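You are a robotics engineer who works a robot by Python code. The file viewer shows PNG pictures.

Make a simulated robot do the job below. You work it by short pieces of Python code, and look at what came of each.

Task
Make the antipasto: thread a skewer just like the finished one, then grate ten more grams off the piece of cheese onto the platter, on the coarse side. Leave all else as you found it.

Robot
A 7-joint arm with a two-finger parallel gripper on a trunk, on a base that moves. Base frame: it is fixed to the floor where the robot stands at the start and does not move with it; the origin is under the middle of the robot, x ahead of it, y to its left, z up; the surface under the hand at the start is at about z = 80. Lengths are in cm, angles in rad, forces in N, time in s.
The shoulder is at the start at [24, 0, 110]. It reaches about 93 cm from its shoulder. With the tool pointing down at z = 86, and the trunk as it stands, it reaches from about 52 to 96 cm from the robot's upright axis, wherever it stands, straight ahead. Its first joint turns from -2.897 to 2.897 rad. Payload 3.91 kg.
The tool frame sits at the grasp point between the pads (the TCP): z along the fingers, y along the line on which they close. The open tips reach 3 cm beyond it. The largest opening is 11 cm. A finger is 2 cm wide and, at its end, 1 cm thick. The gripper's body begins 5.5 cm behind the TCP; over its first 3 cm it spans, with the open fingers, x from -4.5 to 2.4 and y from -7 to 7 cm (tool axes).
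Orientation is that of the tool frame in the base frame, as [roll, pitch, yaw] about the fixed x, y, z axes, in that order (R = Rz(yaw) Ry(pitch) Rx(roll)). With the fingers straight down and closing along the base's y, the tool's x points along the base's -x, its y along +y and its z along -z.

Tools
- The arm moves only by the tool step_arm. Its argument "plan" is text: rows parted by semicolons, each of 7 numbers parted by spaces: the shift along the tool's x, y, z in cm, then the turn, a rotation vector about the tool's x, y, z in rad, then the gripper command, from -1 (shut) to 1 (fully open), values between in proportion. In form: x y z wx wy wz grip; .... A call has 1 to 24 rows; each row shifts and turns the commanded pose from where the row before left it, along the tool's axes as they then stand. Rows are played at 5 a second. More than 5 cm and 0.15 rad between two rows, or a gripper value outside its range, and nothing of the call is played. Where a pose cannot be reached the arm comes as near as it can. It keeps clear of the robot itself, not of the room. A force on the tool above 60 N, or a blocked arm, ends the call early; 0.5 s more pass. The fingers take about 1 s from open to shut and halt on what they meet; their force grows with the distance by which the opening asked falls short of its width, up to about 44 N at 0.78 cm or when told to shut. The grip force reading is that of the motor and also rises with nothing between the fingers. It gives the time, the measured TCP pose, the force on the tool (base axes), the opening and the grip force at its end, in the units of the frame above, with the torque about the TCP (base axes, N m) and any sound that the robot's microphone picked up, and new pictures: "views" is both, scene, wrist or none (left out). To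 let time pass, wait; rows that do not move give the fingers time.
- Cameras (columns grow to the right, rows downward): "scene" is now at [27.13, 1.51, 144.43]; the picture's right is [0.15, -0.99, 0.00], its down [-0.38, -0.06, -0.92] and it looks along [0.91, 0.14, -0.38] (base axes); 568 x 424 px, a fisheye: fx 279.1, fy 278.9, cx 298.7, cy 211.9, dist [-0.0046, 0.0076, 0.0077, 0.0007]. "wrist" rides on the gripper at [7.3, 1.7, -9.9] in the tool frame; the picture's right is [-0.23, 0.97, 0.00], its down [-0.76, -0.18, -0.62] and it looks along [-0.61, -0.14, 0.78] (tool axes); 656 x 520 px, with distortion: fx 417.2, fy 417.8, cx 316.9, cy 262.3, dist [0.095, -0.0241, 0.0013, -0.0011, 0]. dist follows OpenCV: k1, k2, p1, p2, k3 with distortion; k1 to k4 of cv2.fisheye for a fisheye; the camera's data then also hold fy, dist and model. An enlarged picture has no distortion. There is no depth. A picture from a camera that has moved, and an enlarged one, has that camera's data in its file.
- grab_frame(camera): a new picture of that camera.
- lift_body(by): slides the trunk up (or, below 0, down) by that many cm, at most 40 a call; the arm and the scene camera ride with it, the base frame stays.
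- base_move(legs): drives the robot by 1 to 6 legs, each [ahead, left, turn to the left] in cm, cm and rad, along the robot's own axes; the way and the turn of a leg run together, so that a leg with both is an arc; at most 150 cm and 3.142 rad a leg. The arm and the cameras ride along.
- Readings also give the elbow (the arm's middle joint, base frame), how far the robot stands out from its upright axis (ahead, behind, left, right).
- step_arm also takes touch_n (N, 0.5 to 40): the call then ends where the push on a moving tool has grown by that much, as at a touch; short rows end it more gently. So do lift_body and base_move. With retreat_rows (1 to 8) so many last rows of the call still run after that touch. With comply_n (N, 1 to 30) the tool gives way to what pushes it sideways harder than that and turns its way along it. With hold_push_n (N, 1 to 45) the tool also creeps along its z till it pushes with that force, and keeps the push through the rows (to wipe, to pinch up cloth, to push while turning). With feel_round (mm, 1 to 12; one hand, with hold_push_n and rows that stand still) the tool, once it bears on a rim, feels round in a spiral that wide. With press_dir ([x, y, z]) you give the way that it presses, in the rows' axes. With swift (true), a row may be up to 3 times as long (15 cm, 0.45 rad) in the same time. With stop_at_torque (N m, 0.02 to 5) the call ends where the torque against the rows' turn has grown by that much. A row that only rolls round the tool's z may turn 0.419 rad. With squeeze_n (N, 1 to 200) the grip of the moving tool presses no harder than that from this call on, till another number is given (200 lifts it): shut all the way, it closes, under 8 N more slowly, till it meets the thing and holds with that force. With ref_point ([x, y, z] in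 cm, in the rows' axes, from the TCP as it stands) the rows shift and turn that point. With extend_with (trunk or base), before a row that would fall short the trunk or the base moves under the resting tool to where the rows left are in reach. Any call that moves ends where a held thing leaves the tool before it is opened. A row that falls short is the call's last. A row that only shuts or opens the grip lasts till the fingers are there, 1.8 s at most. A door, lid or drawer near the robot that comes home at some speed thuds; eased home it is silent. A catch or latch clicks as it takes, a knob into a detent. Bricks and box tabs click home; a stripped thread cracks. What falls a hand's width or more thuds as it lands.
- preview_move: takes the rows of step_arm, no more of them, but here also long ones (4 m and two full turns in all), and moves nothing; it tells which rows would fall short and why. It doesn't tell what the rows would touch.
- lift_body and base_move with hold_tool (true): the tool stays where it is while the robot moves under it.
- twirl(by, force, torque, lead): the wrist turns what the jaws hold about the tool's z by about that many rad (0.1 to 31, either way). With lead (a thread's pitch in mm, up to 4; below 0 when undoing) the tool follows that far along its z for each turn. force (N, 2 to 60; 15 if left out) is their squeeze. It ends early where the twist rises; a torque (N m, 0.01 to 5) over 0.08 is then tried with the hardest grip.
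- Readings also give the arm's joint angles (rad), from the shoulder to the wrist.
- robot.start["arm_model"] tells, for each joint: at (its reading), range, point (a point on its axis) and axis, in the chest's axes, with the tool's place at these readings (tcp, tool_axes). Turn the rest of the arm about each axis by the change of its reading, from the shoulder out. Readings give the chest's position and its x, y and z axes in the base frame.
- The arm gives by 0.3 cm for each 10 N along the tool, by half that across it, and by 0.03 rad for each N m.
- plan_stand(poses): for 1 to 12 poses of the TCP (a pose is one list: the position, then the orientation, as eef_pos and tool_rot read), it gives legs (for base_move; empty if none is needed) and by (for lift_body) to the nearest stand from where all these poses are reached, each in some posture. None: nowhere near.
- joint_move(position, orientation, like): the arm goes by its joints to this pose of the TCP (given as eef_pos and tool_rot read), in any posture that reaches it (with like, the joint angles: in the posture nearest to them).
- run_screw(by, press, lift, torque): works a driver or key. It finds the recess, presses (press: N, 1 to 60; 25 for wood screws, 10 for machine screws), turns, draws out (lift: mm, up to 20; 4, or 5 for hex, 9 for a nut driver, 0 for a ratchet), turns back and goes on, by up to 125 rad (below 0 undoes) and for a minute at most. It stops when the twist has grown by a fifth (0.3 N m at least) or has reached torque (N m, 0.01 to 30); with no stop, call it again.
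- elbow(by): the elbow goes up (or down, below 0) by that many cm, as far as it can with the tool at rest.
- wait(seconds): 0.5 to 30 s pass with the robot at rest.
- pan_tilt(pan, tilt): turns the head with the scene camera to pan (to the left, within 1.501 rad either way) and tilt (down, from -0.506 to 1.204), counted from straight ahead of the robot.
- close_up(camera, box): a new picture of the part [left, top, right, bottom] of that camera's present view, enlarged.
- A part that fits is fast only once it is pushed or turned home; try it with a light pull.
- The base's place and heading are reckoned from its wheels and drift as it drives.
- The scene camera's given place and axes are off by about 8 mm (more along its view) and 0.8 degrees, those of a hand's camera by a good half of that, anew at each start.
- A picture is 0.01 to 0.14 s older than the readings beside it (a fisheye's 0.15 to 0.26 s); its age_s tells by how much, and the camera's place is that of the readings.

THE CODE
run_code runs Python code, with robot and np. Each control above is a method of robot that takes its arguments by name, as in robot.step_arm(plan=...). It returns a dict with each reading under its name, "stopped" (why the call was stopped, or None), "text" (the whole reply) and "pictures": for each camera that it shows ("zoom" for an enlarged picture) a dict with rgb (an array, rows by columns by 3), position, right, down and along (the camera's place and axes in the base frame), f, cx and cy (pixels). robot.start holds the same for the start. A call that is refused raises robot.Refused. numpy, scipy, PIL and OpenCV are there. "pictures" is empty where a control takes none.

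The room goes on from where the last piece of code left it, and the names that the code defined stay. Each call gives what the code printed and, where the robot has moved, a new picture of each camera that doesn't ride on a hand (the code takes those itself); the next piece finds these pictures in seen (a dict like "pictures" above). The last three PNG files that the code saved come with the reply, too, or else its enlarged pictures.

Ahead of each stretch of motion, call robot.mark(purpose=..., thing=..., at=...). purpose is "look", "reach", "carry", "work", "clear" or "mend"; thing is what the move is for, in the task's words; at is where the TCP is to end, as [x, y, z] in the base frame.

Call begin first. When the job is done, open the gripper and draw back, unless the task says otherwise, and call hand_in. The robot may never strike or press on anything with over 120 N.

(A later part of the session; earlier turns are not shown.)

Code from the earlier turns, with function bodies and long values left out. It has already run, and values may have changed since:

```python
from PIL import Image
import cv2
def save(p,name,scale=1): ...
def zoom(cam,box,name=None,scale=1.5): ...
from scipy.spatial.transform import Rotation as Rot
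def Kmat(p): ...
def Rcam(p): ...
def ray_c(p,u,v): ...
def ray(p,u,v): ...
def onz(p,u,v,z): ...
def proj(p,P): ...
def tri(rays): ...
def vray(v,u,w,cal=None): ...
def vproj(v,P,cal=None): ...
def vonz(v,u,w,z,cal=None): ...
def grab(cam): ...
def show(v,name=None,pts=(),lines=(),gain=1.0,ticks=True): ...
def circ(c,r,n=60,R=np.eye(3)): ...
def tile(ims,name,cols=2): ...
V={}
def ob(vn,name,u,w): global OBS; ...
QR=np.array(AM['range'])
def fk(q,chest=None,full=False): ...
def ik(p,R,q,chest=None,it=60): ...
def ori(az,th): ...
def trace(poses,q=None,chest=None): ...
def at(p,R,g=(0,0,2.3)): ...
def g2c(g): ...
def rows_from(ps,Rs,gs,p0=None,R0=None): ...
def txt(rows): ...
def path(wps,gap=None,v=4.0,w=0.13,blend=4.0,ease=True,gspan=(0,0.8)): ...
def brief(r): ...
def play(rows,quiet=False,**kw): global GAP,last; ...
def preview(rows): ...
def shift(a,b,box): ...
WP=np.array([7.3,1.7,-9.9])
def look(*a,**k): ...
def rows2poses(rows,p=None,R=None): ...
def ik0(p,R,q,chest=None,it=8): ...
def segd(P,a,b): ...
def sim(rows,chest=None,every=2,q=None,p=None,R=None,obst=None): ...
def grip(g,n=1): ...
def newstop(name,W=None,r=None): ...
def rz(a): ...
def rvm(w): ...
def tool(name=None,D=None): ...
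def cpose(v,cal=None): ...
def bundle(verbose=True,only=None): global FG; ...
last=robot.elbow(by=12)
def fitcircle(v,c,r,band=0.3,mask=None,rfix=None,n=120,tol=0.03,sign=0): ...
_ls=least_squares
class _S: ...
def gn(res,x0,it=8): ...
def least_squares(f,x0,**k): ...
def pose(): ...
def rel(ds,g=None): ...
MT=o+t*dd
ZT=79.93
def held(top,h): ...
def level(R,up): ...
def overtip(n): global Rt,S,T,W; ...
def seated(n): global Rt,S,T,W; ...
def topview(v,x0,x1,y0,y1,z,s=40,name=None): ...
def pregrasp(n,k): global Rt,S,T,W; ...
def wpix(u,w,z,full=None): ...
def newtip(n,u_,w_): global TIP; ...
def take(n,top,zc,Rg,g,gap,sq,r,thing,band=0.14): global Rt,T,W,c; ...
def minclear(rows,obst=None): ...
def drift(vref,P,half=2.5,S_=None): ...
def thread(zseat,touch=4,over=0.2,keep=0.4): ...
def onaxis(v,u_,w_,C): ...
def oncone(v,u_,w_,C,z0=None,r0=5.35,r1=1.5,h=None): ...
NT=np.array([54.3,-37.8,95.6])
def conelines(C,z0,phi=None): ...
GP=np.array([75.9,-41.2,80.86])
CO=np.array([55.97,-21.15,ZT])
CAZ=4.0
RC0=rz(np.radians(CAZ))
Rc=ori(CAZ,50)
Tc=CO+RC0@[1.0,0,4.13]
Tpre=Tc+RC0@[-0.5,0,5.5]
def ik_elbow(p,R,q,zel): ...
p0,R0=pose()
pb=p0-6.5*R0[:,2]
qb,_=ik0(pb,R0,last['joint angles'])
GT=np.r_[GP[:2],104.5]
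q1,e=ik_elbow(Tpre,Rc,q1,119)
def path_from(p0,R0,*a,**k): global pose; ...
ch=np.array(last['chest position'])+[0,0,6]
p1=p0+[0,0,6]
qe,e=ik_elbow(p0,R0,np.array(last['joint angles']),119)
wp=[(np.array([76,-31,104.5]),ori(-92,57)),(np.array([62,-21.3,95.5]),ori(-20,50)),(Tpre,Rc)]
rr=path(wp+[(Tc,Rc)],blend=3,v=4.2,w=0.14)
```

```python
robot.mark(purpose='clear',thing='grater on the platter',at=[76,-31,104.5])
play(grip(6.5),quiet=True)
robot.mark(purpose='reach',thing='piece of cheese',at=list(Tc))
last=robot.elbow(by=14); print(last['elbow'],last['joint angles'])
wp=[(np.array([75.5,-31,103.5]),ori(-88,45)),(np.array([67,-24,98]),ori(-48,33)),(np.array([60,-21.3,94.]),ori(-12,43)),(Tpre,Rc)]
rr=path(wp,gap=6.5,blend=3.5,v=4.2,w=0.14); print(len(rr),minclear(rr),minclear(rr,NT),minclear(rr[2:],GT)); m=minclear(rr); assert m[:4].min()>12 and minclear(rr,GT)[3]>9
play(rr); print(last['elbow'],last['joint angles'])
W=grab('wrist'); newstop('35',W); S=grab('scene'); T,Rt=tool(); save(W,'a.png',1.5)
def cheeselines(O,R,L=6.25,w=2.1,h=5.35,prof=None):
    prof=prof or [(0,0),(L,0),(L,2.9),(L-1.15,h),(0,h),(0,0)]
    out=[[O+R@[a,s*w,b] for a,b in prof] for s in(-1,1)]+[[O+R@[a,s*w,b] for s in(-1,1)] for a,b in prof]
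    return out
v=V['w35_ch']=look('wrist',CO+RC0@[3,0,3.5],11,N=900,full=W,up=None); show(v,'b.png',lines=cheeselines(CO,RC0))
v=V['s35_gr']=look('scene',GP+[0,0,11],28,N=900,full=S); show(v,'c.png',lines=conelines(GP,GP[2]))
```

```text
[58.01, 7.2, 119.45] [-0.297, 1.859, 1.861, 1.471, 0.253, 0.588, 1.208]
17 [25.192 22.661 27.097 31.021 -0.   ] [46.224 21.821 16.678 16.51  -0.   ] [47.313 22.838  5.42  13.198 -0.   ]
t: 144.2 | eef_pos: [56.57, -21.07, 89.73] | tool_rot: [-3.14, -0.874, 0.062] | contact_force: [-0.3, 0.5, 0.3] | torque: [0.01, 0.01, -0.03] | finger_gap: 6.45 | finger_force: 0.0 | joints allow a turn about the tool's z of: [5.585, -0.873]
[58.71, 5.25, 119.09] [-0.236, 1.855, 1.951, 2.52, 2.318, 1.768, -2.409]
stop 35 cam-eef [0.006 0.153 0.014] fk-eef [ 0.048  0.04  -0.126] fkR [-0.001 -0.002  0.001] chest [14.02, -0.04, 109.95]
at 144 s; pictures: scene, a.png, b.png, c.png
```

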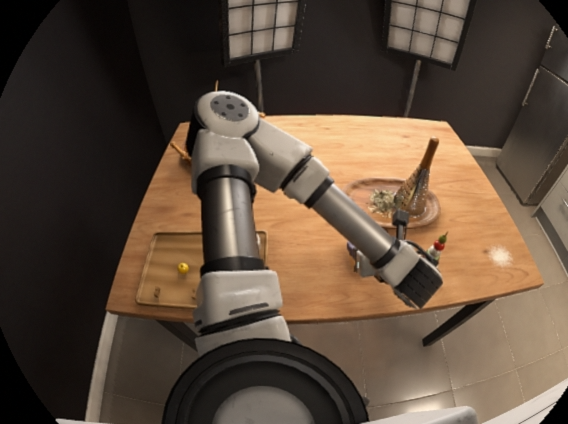

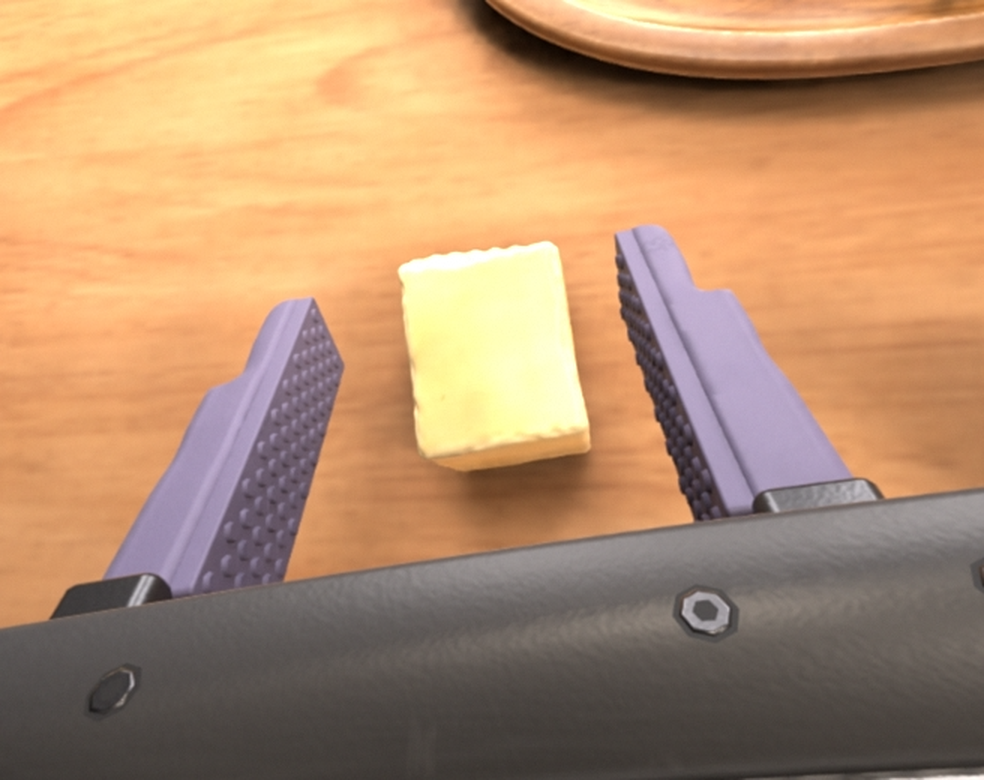

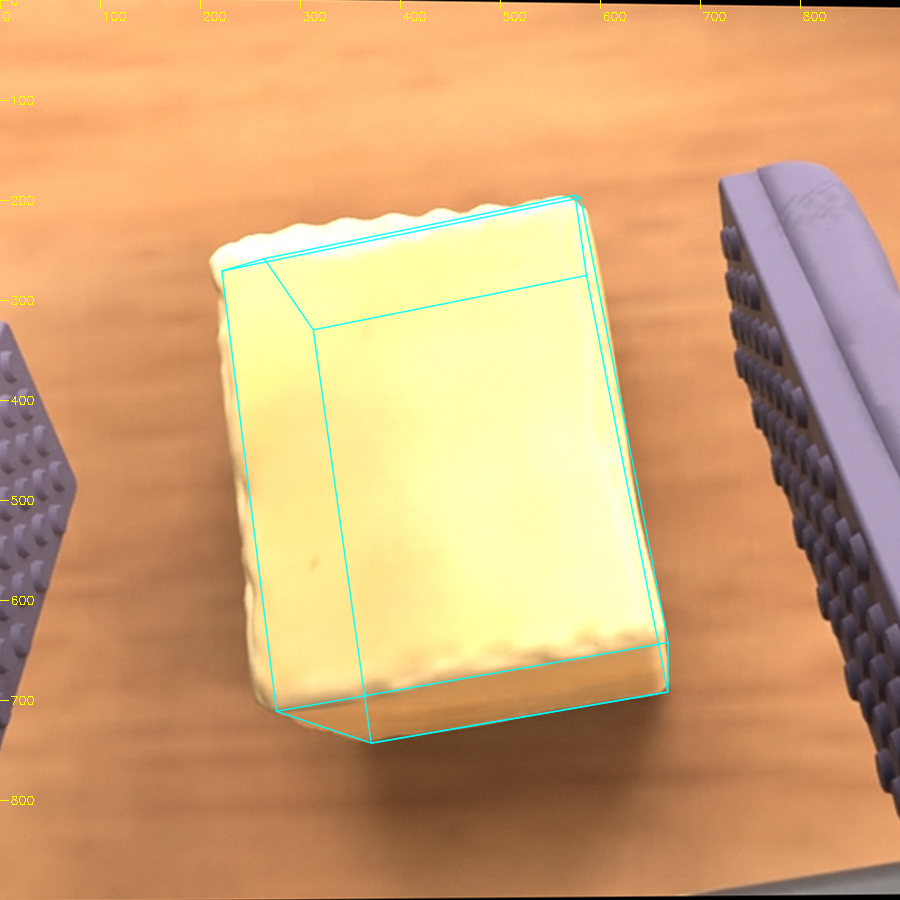

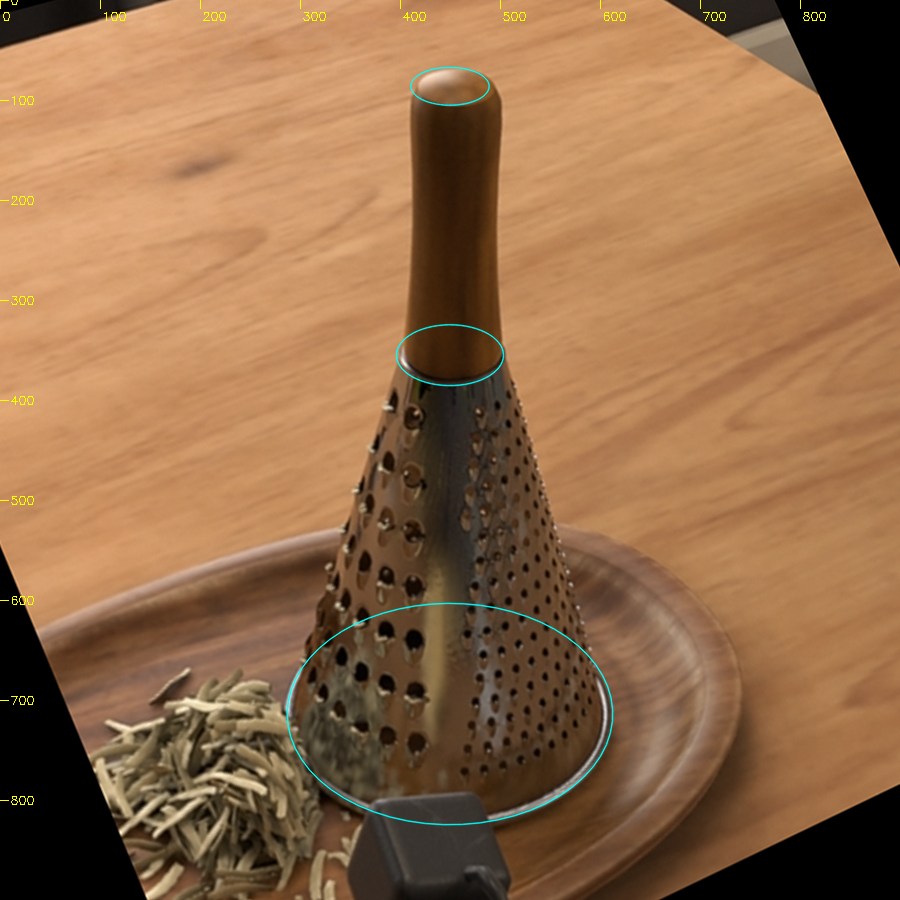

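```python
r_=robot.wait(seconds=8); brief(r_); TARE=r_
CO=CO+RC0@[0,0.08,0]; Tc=CO+RC0@[1.0,0,4.13]
play(path([(Tc,Rc)],gap=5.8,v=2.2)+grip(0,2),squeeze_n=25); print(last['elbow'])
W=grab('wrist'); newstop('36',W); T,Rt=tool(); CPICK=(T.copy(),Rt.copy())
cO=Rt.T@(CO-T); cR=Rt.T@RC0; print(cO,cR)
v=V['w36_ch']=look('wrist',CO+RC0@[3,0,4],11,N=900,full=W,up=None); show(v,'b.png',lines=cheeselines(CO,RC0,w=2.2))
```

```text
t: 152.2 | eef_pos: [56.55, -21.11, 89.7] | tool_rot: [-3.139, -0.872, 0.063] | contact_force: [0.2, -0.1, 0.2] | mean force: [0.07, 0.07, -0.05] | torque: [-0.02, 0.01, 0.0] | finger_gap: 6.45 | finger_force: 0.0
t: 155.1 | eef_pos: [56.84, -21.16, 83.77] | tool_rot: [3.14, -0.875, 0.072] | contact_force: [-0.4, 0.4, 0.4] | mean force: [-0.46, -0.13, -0.28] | torque: [-0.04, -0.01, 0.01] | finger_gap: 4.39 | finger_force: 21.7 | joints allow a turn about the tool's z of: [5.76, -1.047]
[59.65, 3.12, 114.92]
stop 36 cam-eef [0.092 0.143 0.091] fk-eef [-0.007  0.094 -0.026] fkR [0.    0.002 0.001] chest [14.02, -0.04, 109.94]
[-3.548 -0.106  1.789] [[ 0.641  0.001  0.768]
 [ 0.001 -1.    -0.   ]
 [ 0.768  0.001 -0.641]]
at 155 s; pictures: scene, b.png
```

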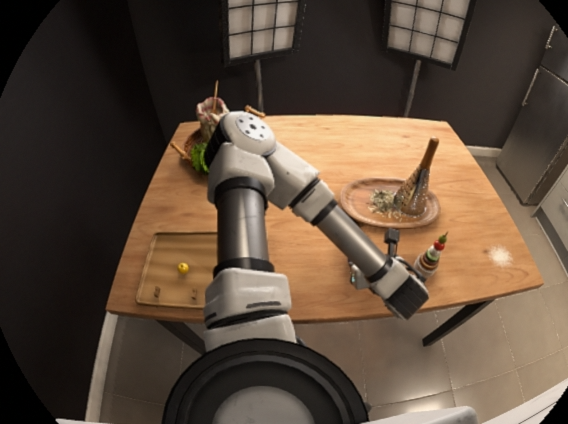

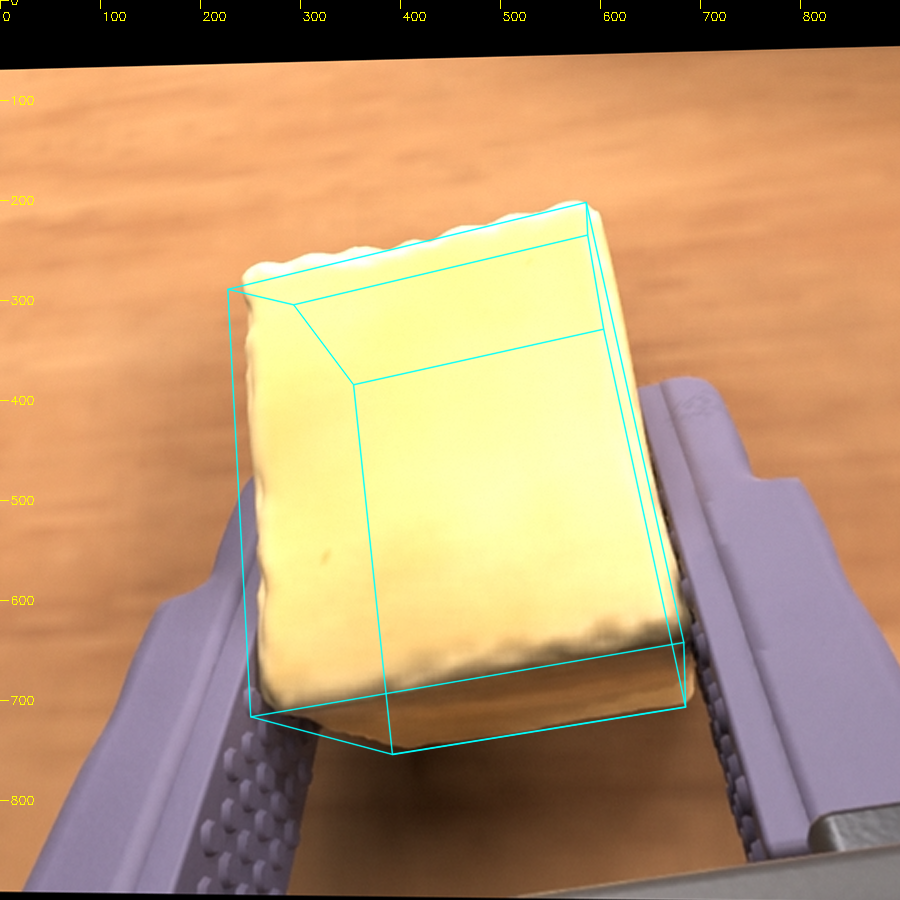

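```python
cO[1]=0; AL=np.radians(14.2); PHI=87.0; LCH=6.25
def gframe(phi=None):
    a=np.radians(PHI if phi is None else phi); e=np.array([np.cos(a),np.sin(a),0]); k=np.array([0,0,1.])
    return e,np.cos(AL)*e+np.sin(AL)*k,np.sin(AL)*e-np.cos(AL)*k
def gpose(h,off):
    """tool pose with the (unworn) lower front edge of the cheese at height h on the cone, off cm away from it"""
    e,n,t=gframe(); Rch=np.array([-n,np.cross(-t,-n),-t]).T; R=Rch@cR.T
    P=GP+e*(5.2-np.tan(AL)*h)+[0,0,h]+off*n
    return P-R@(cO+cR@[LCH,0,0]),R
tg=gpose(9,1.0); robot.mark(purpose='carry',thing='piece of cheese to the coarse side of the grater',at=list(tg[0]))
wp=[(T+[1,0,5],Rt),(np.array([68,-23,95.5]),ori(-55,30)),gpose(9.2,5),tg]
rr=path(wp,blend=3,v=4.0,w=0.14); m=minclear(rr); print(len(rr),m,minclear(rr,NT),minclear(rr,GT)); assert m[:4].min()>12
play(rr); print(last['elbow'],last['joint angles'])
last=robot.wait(seconds=15); brief(last); WT0=last
W=grab('wrist'); newstop('37',W); S=grab('scene'); T,Rt=tool(); print(T-tg[0])
def gview(n,lines=True):
    Oc=T+Rt@cO; Rk=Rt@cR
    v=V['w%s_ch'%n]=look('wrist',Oc+Rk@[6,0,3.5],15,N=900,full=W,up=None); show(v,'a.png',lines=(cheeselines(Oc,Rk,w=2.2)+conelines(GP,GP[2])[:2]) if lines else [],gain=0.85)
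    v=V['s%s_ch'%n]=look('scene',GP+[0,3,7.5],22,N=1000,full=S); show(v,'b.png',lines=(cheeselines(Oc,Rk,w=2.2) if lines else [])+[circ(GP+[0,0,.15],5.37)])
gview('37')
```

```text
17 [18.597 16.879 25.246 30.71  -0.   ] [44.841 20.373 16.615 15.119 -0.   ] [49.301 21.43  12.057  9.102 -0.   ]
t: 158.9 | eef_pos: [76.56, -33.04, 95.04] | tool_rot: [3.133, -0.631, -1.614] | contact_force: [0.6, -0.6, -0.6] | torque: [0.06, -0.03, -0.01] | finger_gap: 4.39 | finger_force: 21.2 | joints allow a turn about the tool's z of: [2.443, -4.189]
[58.85, 10.2, 110.46] [-0.38, 1.587, 1.548, 1.511, 1.225, 1.049, 0.571]
t: 174.0 | eef_pos: [76.56, -33.01, 95.05] | tool_rot: [3.134, -0.631, -1.614] | contact_force: [-0.3, -0.3, -0.9] | mean force: [-0.04, 0.01, -1.52] | torque: [0.04, -0.03, -0.02] | finger_gap: 4.39 | finger_force: 21.6
stop 37 cam-eef [-0.063 -0.093  0.16 ] fk-eef [-0.002  0.01  -0.038] fkR [0.001 0.    0.001] chest [14.03, -0.04, 109.92]
[ 0.213  0.042 -0.066]
at 174 s; pictures: scene, a.png, b.png
```

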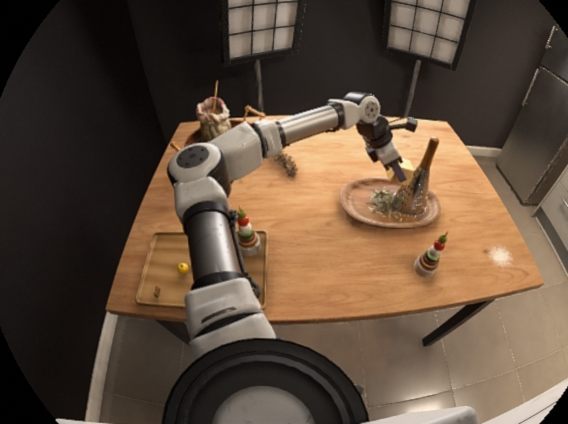

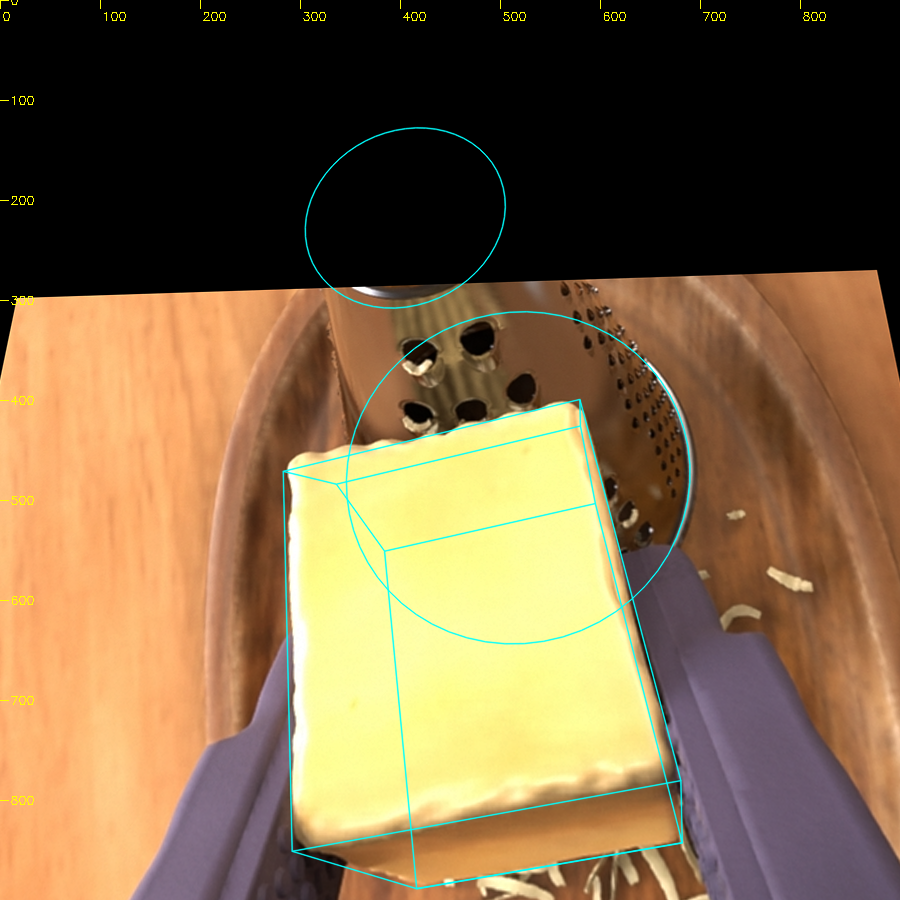

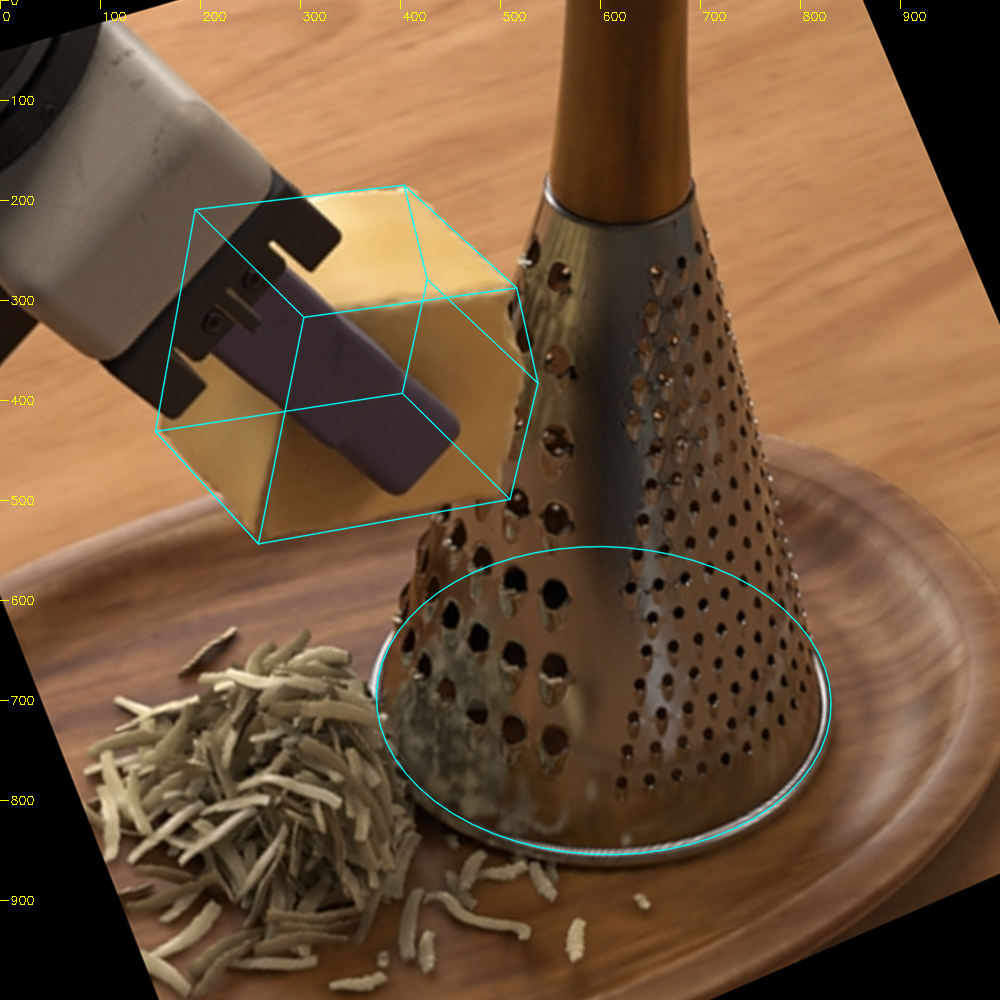

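```python
def sideview(n,name=None,s=100):
    T,Rt=tool(); Oc=T+Rt@cO; Rk=Rt@cR
    v=V['s%s_side'%n]=look('scene',Oc+Rk@[3.5,-1,2.9],10,N=1000,full=S)
    us=np.arange(-1,8,1/s);hs=np.arange(9.5,-1,-1/s);U,Hh=np.meshgrid(us,hs)
    uv=vproj(v,Oc+np.dstack([U,0*U-2.22,Hh])@Rk.T).astype(np.float32); im=cv2.remap(v['rgb'],uv[...,0],uv[...,1],cv2.INTER_CUBIC); v['side']=im.copy()
    im=np.ascontiguousarray(np.clip(255*(im/255.)**(1/1.25),0,255).astype(np.uint8))
    for a in range(0,8): cv2.putText(im,'|%d'%a,(int((a+1)*s)-2,12),0,0.45,(0,255,255))
    for a in range(0,9): cv2.putText(im,'-%d'%a,(0,int((9.5-a)*s)+4),0,0.45,(0,255,255))
    if name: Image.fromarray(im).save(name)
    return im
sideview('37','a.png')
v=V['s30_ch']; s=100; us=np.arange(-1,8,1/s);hs=np.arange(7,-1,-1/s);U,Hh=np.meshgrid(us,hs)
uv=vproj(v,CO+np.dstack([U,0*U+2.15,Hh])@RC0.T).astype(np.float32); Image.fromarray(cv2.remap(v['rgb'],uv[...,0],uv[...,1],cv2.INTER_CUBIC)).save('b.png')
v=V['w37_top']=look('wrist',T+Rt@(cO+cR@[3,0,5.35]),7,N=900,full=W,up=None); show(v,'c.png',gain=0.6)
```

```text
at 174 s; pictures: a.png, b.png, c.png
```

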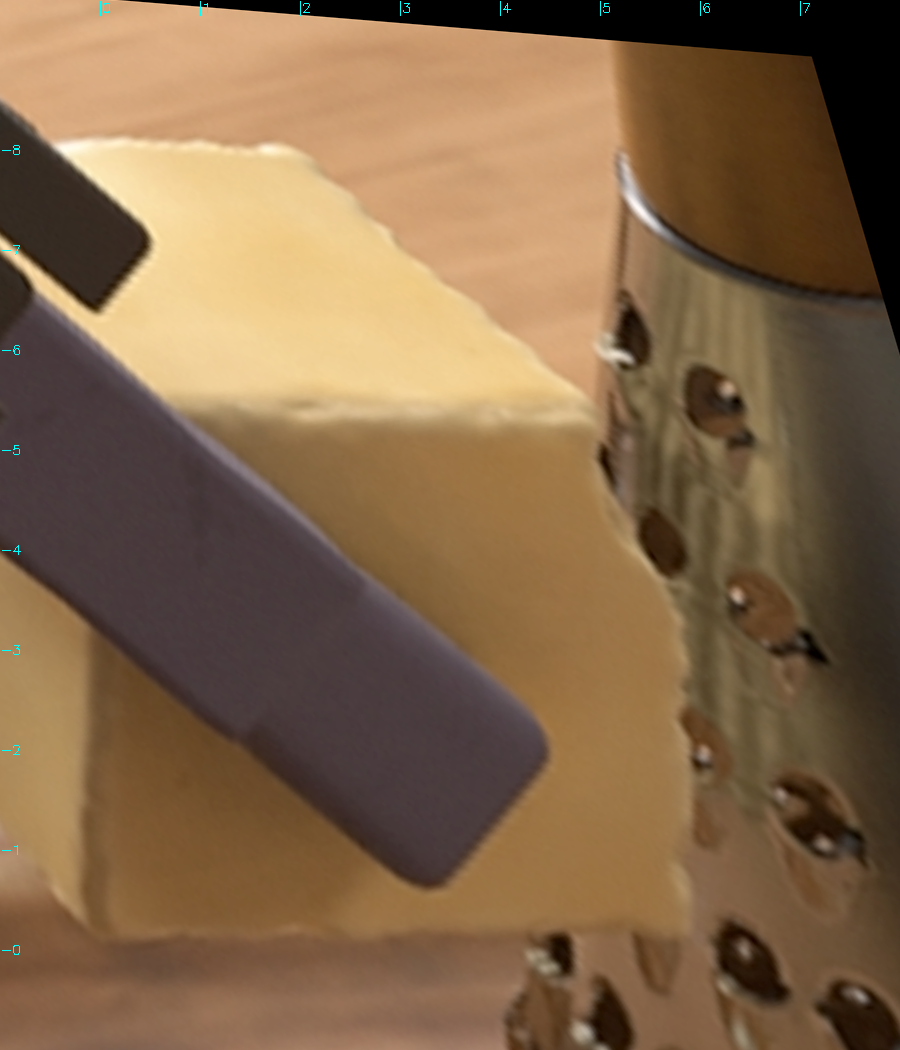

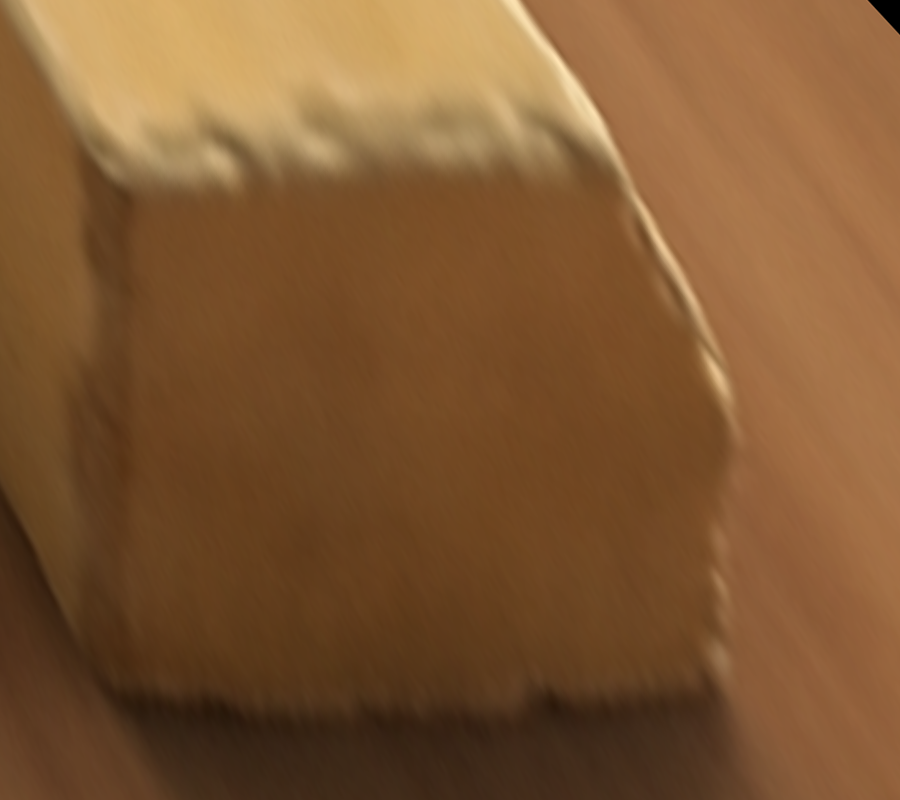

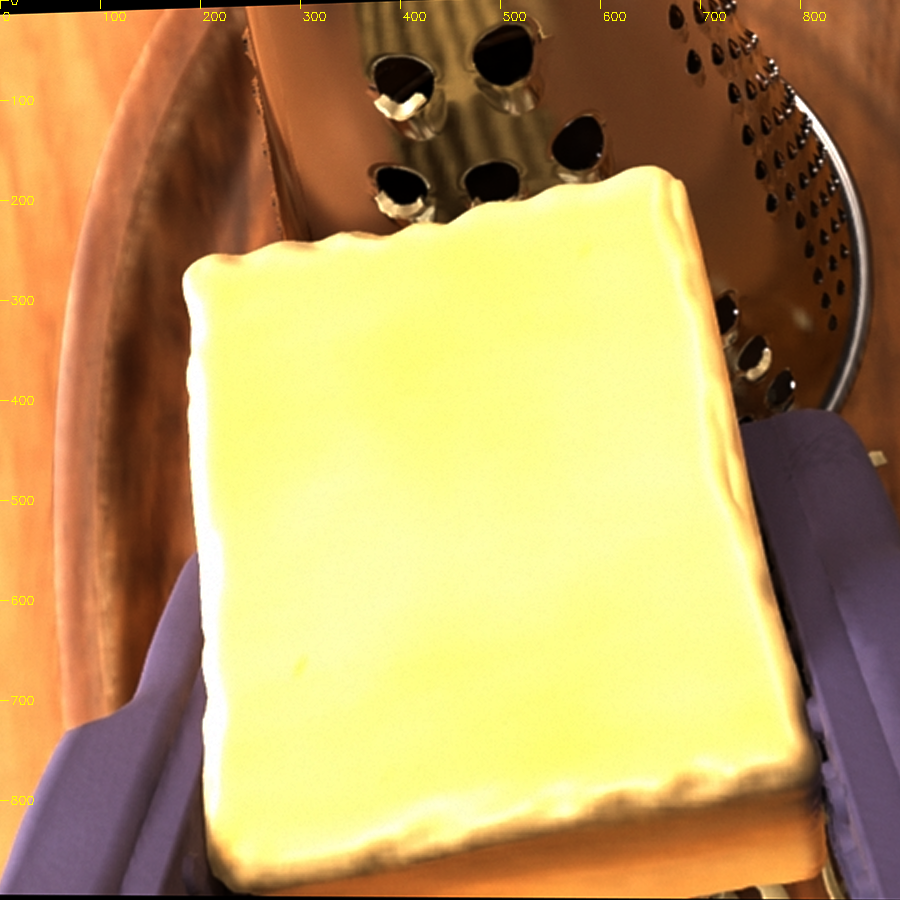

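```python
def grows(seq):
    P=[gpose(h,o) for h,o in seq]; return rows_from([p for p,_ in P],[R for _,R in P],[0]*len(P))
def gstate():
    T,R=pose(); e,n,t=gframe(); P=T+R@(cO+cR@[LCH,0,0]); B0=GP+e*5.2
    off=(P-B0)@n; h=(P-off*n-GP)[2]; F=np.array(last.get('mean force',last['contact_force']))
    print('h %.2f off %.2f side %.2f | Fn %.1f Ft %.1f Fside %.1f'%(h,off,(P-GP)@np.cross([0,0,1],e),(F+[0,0,1.5])@n,-(F+[0,0,1.5])@t,F@np.cross([0,0,1],e))); return h,off
def gcheck(n):
    global W,S,T,Rt
    W=grab('wrist'); newstop(n,W); S=grab('scene'); T,Rt=tool(); gstate()
    gview(n,False); v=V['s%s_ch'%n]
    print('base',fitcircle(v,GP+[0,0,.2],5.3,0.7,mask=lambda u,w:w>640 and u>430,rfix=5.3)[:3:2])
    V['s%s_top'%n]=look('scene',GP+[0,0,23.3],6,N=500,full=S)
    try: drift(V['s35_gr'],GP+[0,0,23.7],half=1.8)
    except Exception as ex: print('top moved a lot')
    sideview(n,'c.png')
print('base',fitcircle(V['s37_ch'],GP+[0,0,.2],5.3,0.7,mask=lambda u,w:w>640 and u>430,rfix=5.3))
robot.mark(purpose='work',thing='grate the cheese on the coarse side',at=list(gpose(3.3,-0.4)[0]))
play(grows([(9,0.5),(8.8,0.1)]+[(h,o) for h,o in zip(np.linspace(8.3,3.3,10),np.linspace(-0.05,-0.45,10))]),touch_n=14); gcheck('38')
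```

```text
base (array([ 75.98, -41.12,  81.06]), 5.3, 33, 49)
t: 177.1 | eef_pos: [76.2, -33.14, 89.12] | tool_rot: [-3.139, -0.625, -1.628] | contact_force: [0.6, -0.3, -2.2] | torque: [0.03, -0.03, 0.02] | finger_gap: 4.39 | finger_force: 22.2 | joints allow a turn about the tool's z of: [2.443, -4.538]
stop 38 cam-eef [0.009 0.044 0.025] fk-eef [-0.112  0.114 -0.06 ] fkR [-0.     0.001 -0.002] chest [14.04, -0.04, 109.92]
h 3.32 off -0.52 side 0.13 | Fn -0.4 Ft -0.6 Fside -0.6
base (array([ 75.619, -41.945,  81.06 ]), 20)
match 0.974 [-0.267 -0.756]
at 179 s; pictures: scene, a.png, b.png, c.png
```

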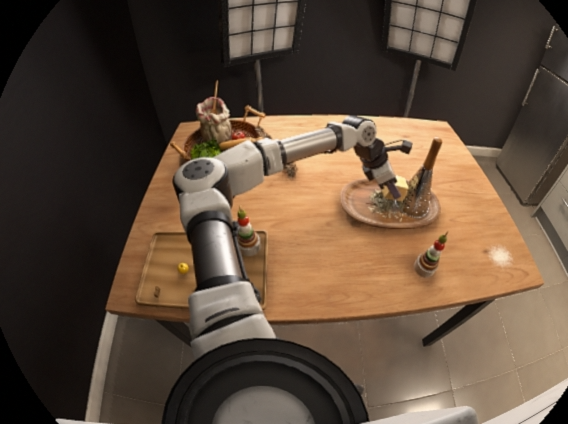

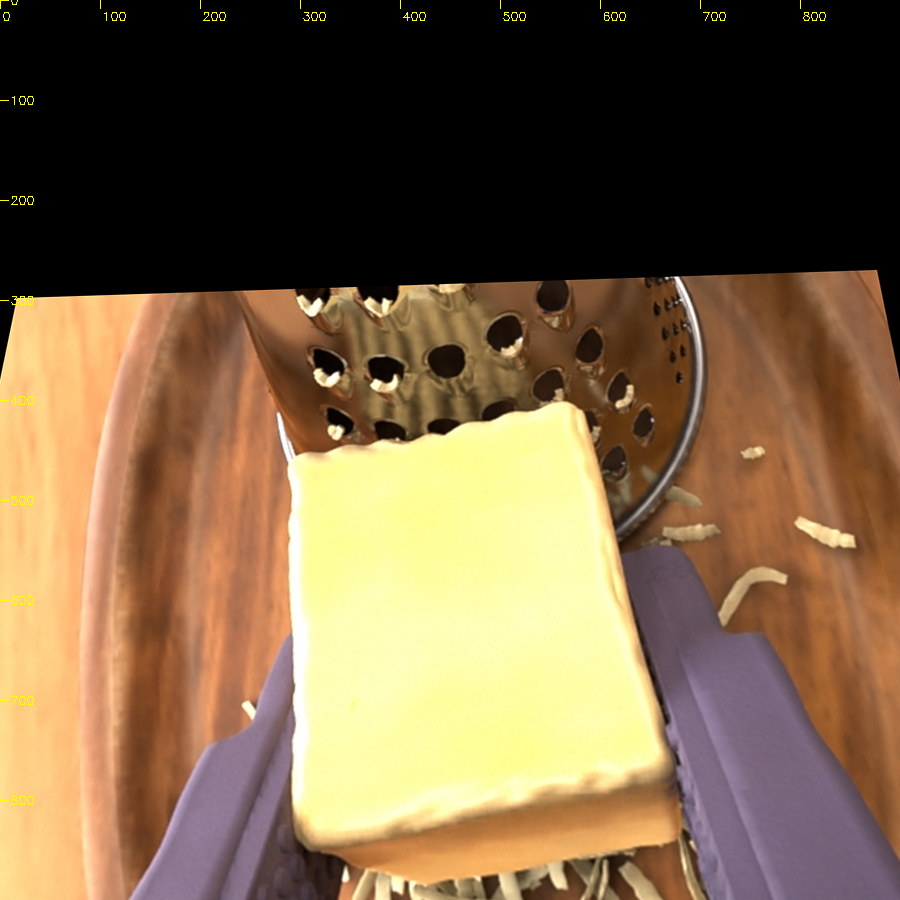

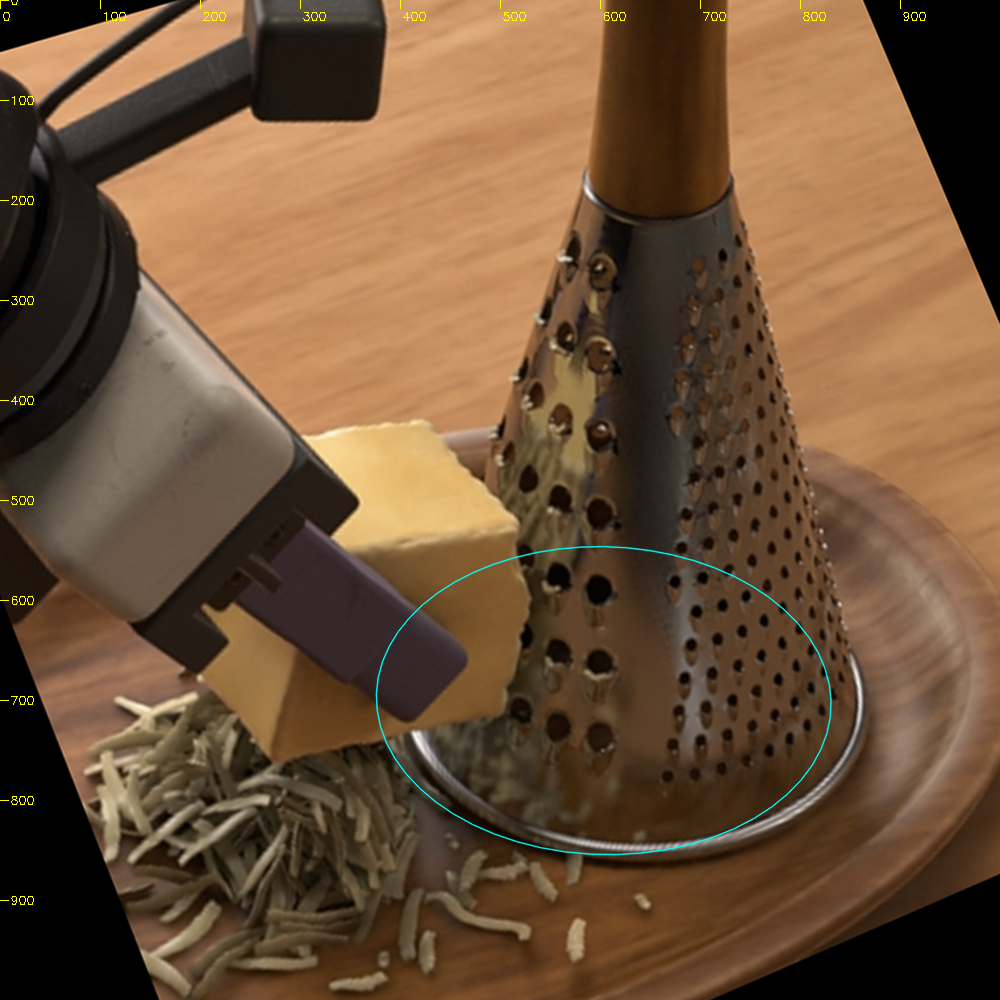

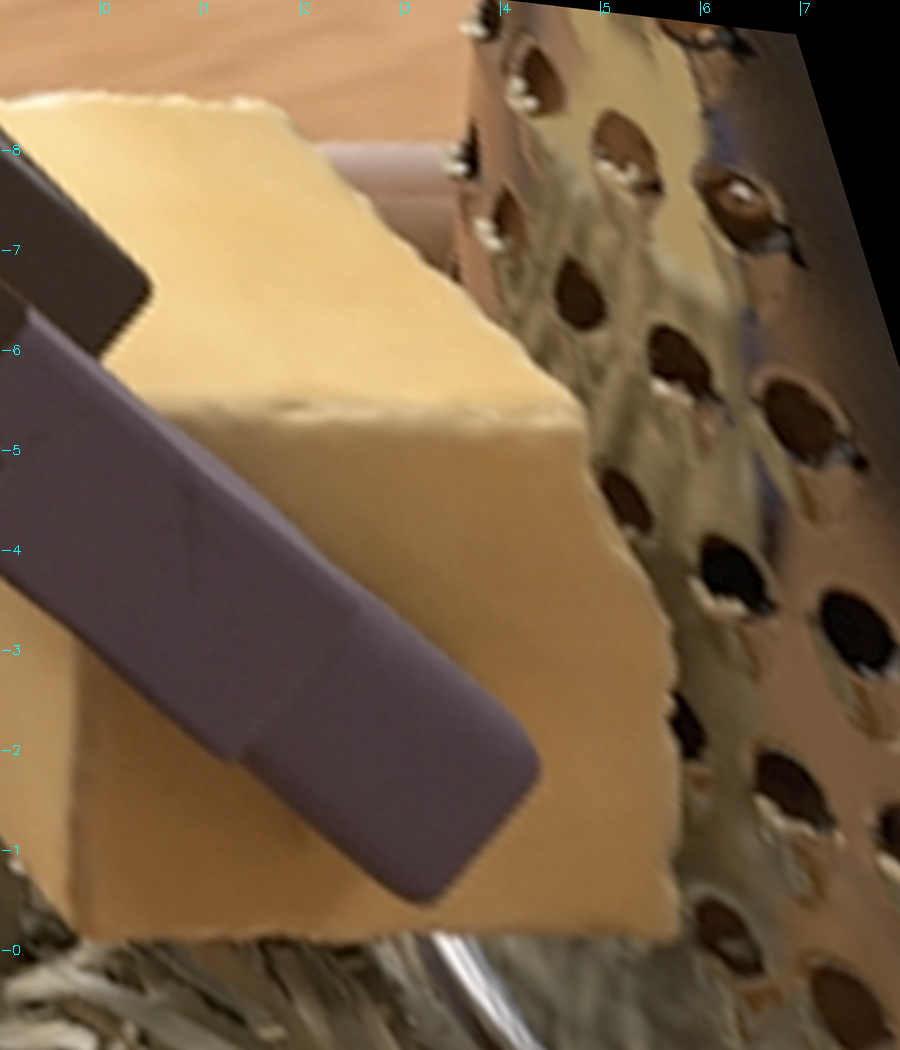

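```python
GPs=GP.copy(); GP=np.array([75.63,-41.98,80.86])
def gcheck(n,side=True):
    global W,S,T,Rt,GB,GTOP,PLD
    W=grab('wrist'); newstop(n,W); S=grab('scene'); T,Rt=tool(); gstate()
    gview(n,False); v=V['s%s_ch'%n]
    c_=fitcircle(v,GP+[0,0,.2],5.3,0.7,mask=lambda u,w:w>640 and u>430,rfix=5.3); GB=c_[0]; print('base',GB,c_[2])
    v=V['s%s_top'%n]=look('scene',GP+[0,0,23.7],7,N=500,full=S)
    a=np.arange(-3,3,.025); X,Y=np.meshgrid(a,a)
    f=lambda v_,C: cv2.remap(v_['rgb'],*np.moveaxis(vproj(v_,np.dstack([X+C[0],Y+C[1],0*X+104.56])).astype(np.float32),2,0),cv2.INTER_LINEAR)
    m=cv2.matchTemplate(f(v,GP),f(V['s35_gr'],GPs)[55:-55,55:-55],cv2.TM_CCOEFF_NORMED); _,mx,_,loc=cv2.minMaxLoc(m); GTOP=GP[:2]+(np.array(loc)-55)*.025; print('top',GTOP,'%.2f'%mx)
    print('platter',end=' ')
    try: PLD=drift(V['s_platter'],np.array([69.5,-36,81.]),half=2.5)
    except Exception as ex: print('no match')
    if side: sideview(n,'c.png')
up=[(3.6,0.8),(5.2,1.0),(7.2,1.0),(8.4,0.7),(8.4,0.35)]
play(grows(up+[(h,o) for h,o in zip(np.linspace(7.9,3.3,10),np.linspace(0.2,-0.3,10))]+[(3.3,-0.3)]*2),touch_n=14); gcheck('39')
```

```text
t: 187.3 | eef_pos: [75.97, -33.58, 89.25] | tool_rot: [-3.139, -0.629, -1.619] | contact_force: [0.1, 1.0, -2.2] | mean force: [0.25, 0.26, -1.81] | torque: [0.03, 0.01, -0.02] | finger_gap: 4.39 | finger_force: 21.9 | joints allow a turn about the tool's z of: [2.443, -4.538]
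stop 39 cam-eef [ 0.072  0.035 -0.056] fk-eef [ 0.023 -0.031 -0.1  ] fkR [ 0.001  0.001 -0.001] chest [14.03, -0.04, 109.92]
h 3.36 off -0.18 side 0.05 | Fn 0.2 Ft -0.4 Fside -0.2
base [ 75.395 -42.513  81.06 ] 34
top [ 75.305 -42.58 ] 0.99
platter match 0.555 [0.026 0.006]
at 189 s; pictures: scene, a.png, b.png, c.png
```

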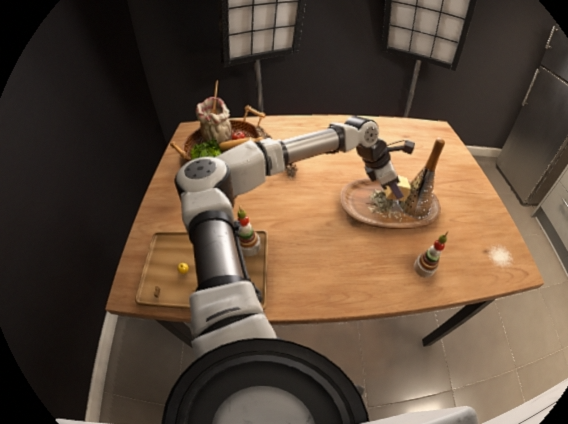

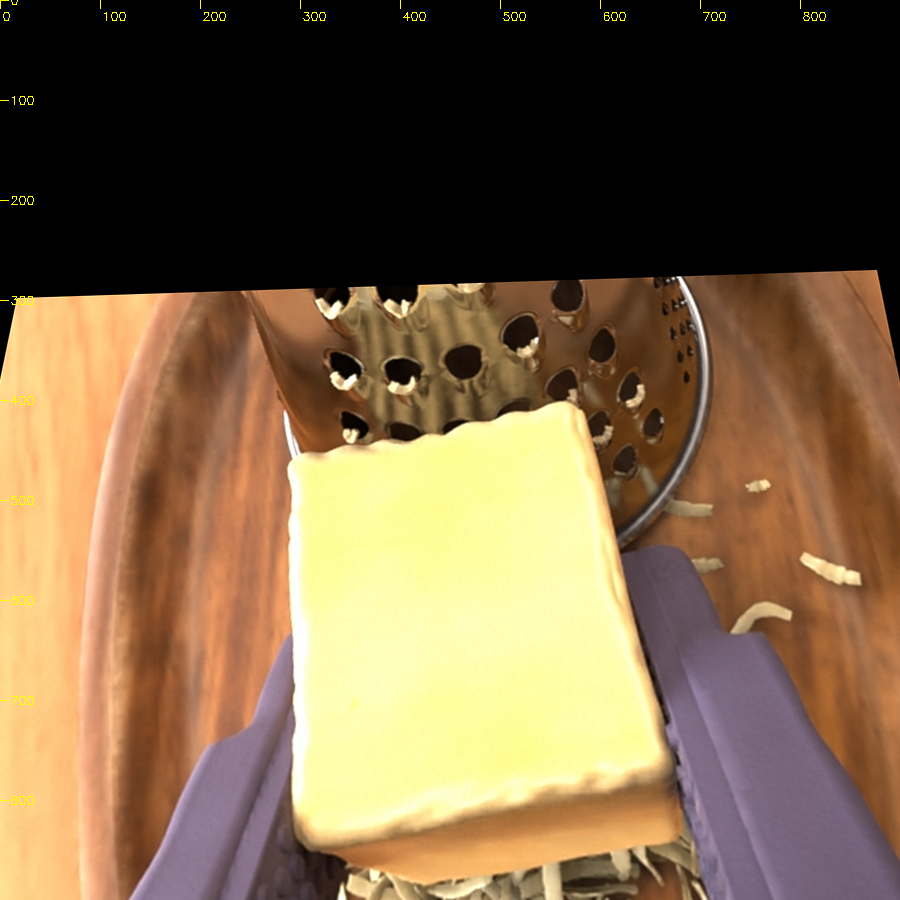

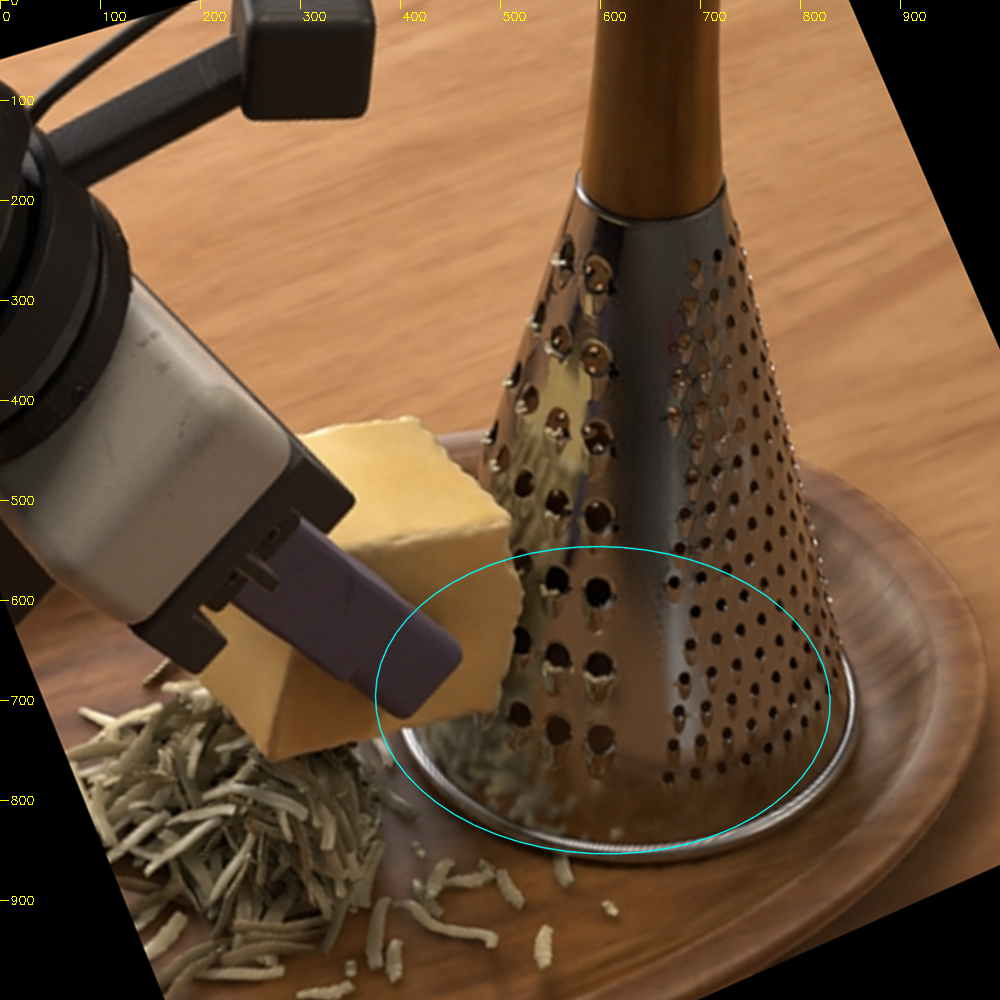

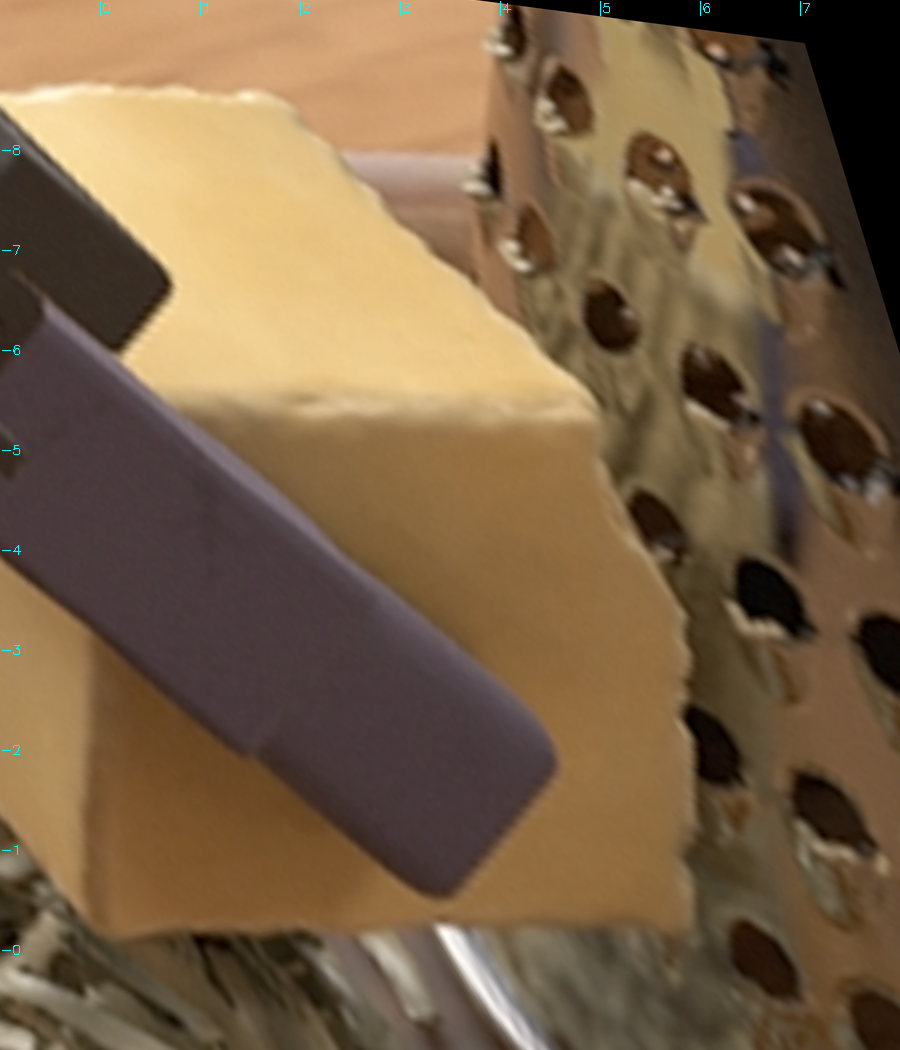

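```python
robot.mark(purpose='work',thing='grater against the rim of the platter',at=list(T+[-0.3,-2,0]))
T0=T.copy(); play(rel([(-0.035,-0.2,0)]*11),touch_n=1.8)
GP=np.r_[GTOP+(np.array(last['eef_pos'])-T0)[:2],80.86]; gcheck('40',side=False); print(T-T0)
v=look('scene',[76,-37,84],36,N=1000,full=S); show(v,'c.png')
```

```text
STOPPED stopped in row 5: the force on the tool changed by as much as was asked; the commanded pose now lies on the row's line, as far along as the tool got
t: 191.1 | eef_pos: [75.88, -34.24, 89.28] | tool_rot: [-3.14, -0.631, -1.619] | contact_force: [-0.8, 0.1, -1.2] | torque: [0.05, -0.01, -0.02] | finger_gap: 4.39 | finger_force: 21.4 | joints allow a turn about the tool's z of: [2.443, -4.538] | stopped in row 5: the force on the tool changed by as much as was asked; the commanded pose now lies on the row's line, as far along as the tool got
stop 40 cam-eef [-0.011  0.047  0.034] fk-eef [ 0.086  0.126 -0.124] fkR [ 0.    -0.001  0.   ] chest [14.03, -0.05, 109.92]
h 3.27 off 0.44 side -0.23 | Fn 0.1 Ft 0.3 Fside 0.8
base [ 75.422 -43.236  81.06 ] 35
top [ 75.916 -43.027] 0.99
platter match 0.608 [ 0.029 -0.012]
[-0.118 -0.656  0.06 ]
at 193 s; pictures: scene, a.png, b.png, c.png
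```

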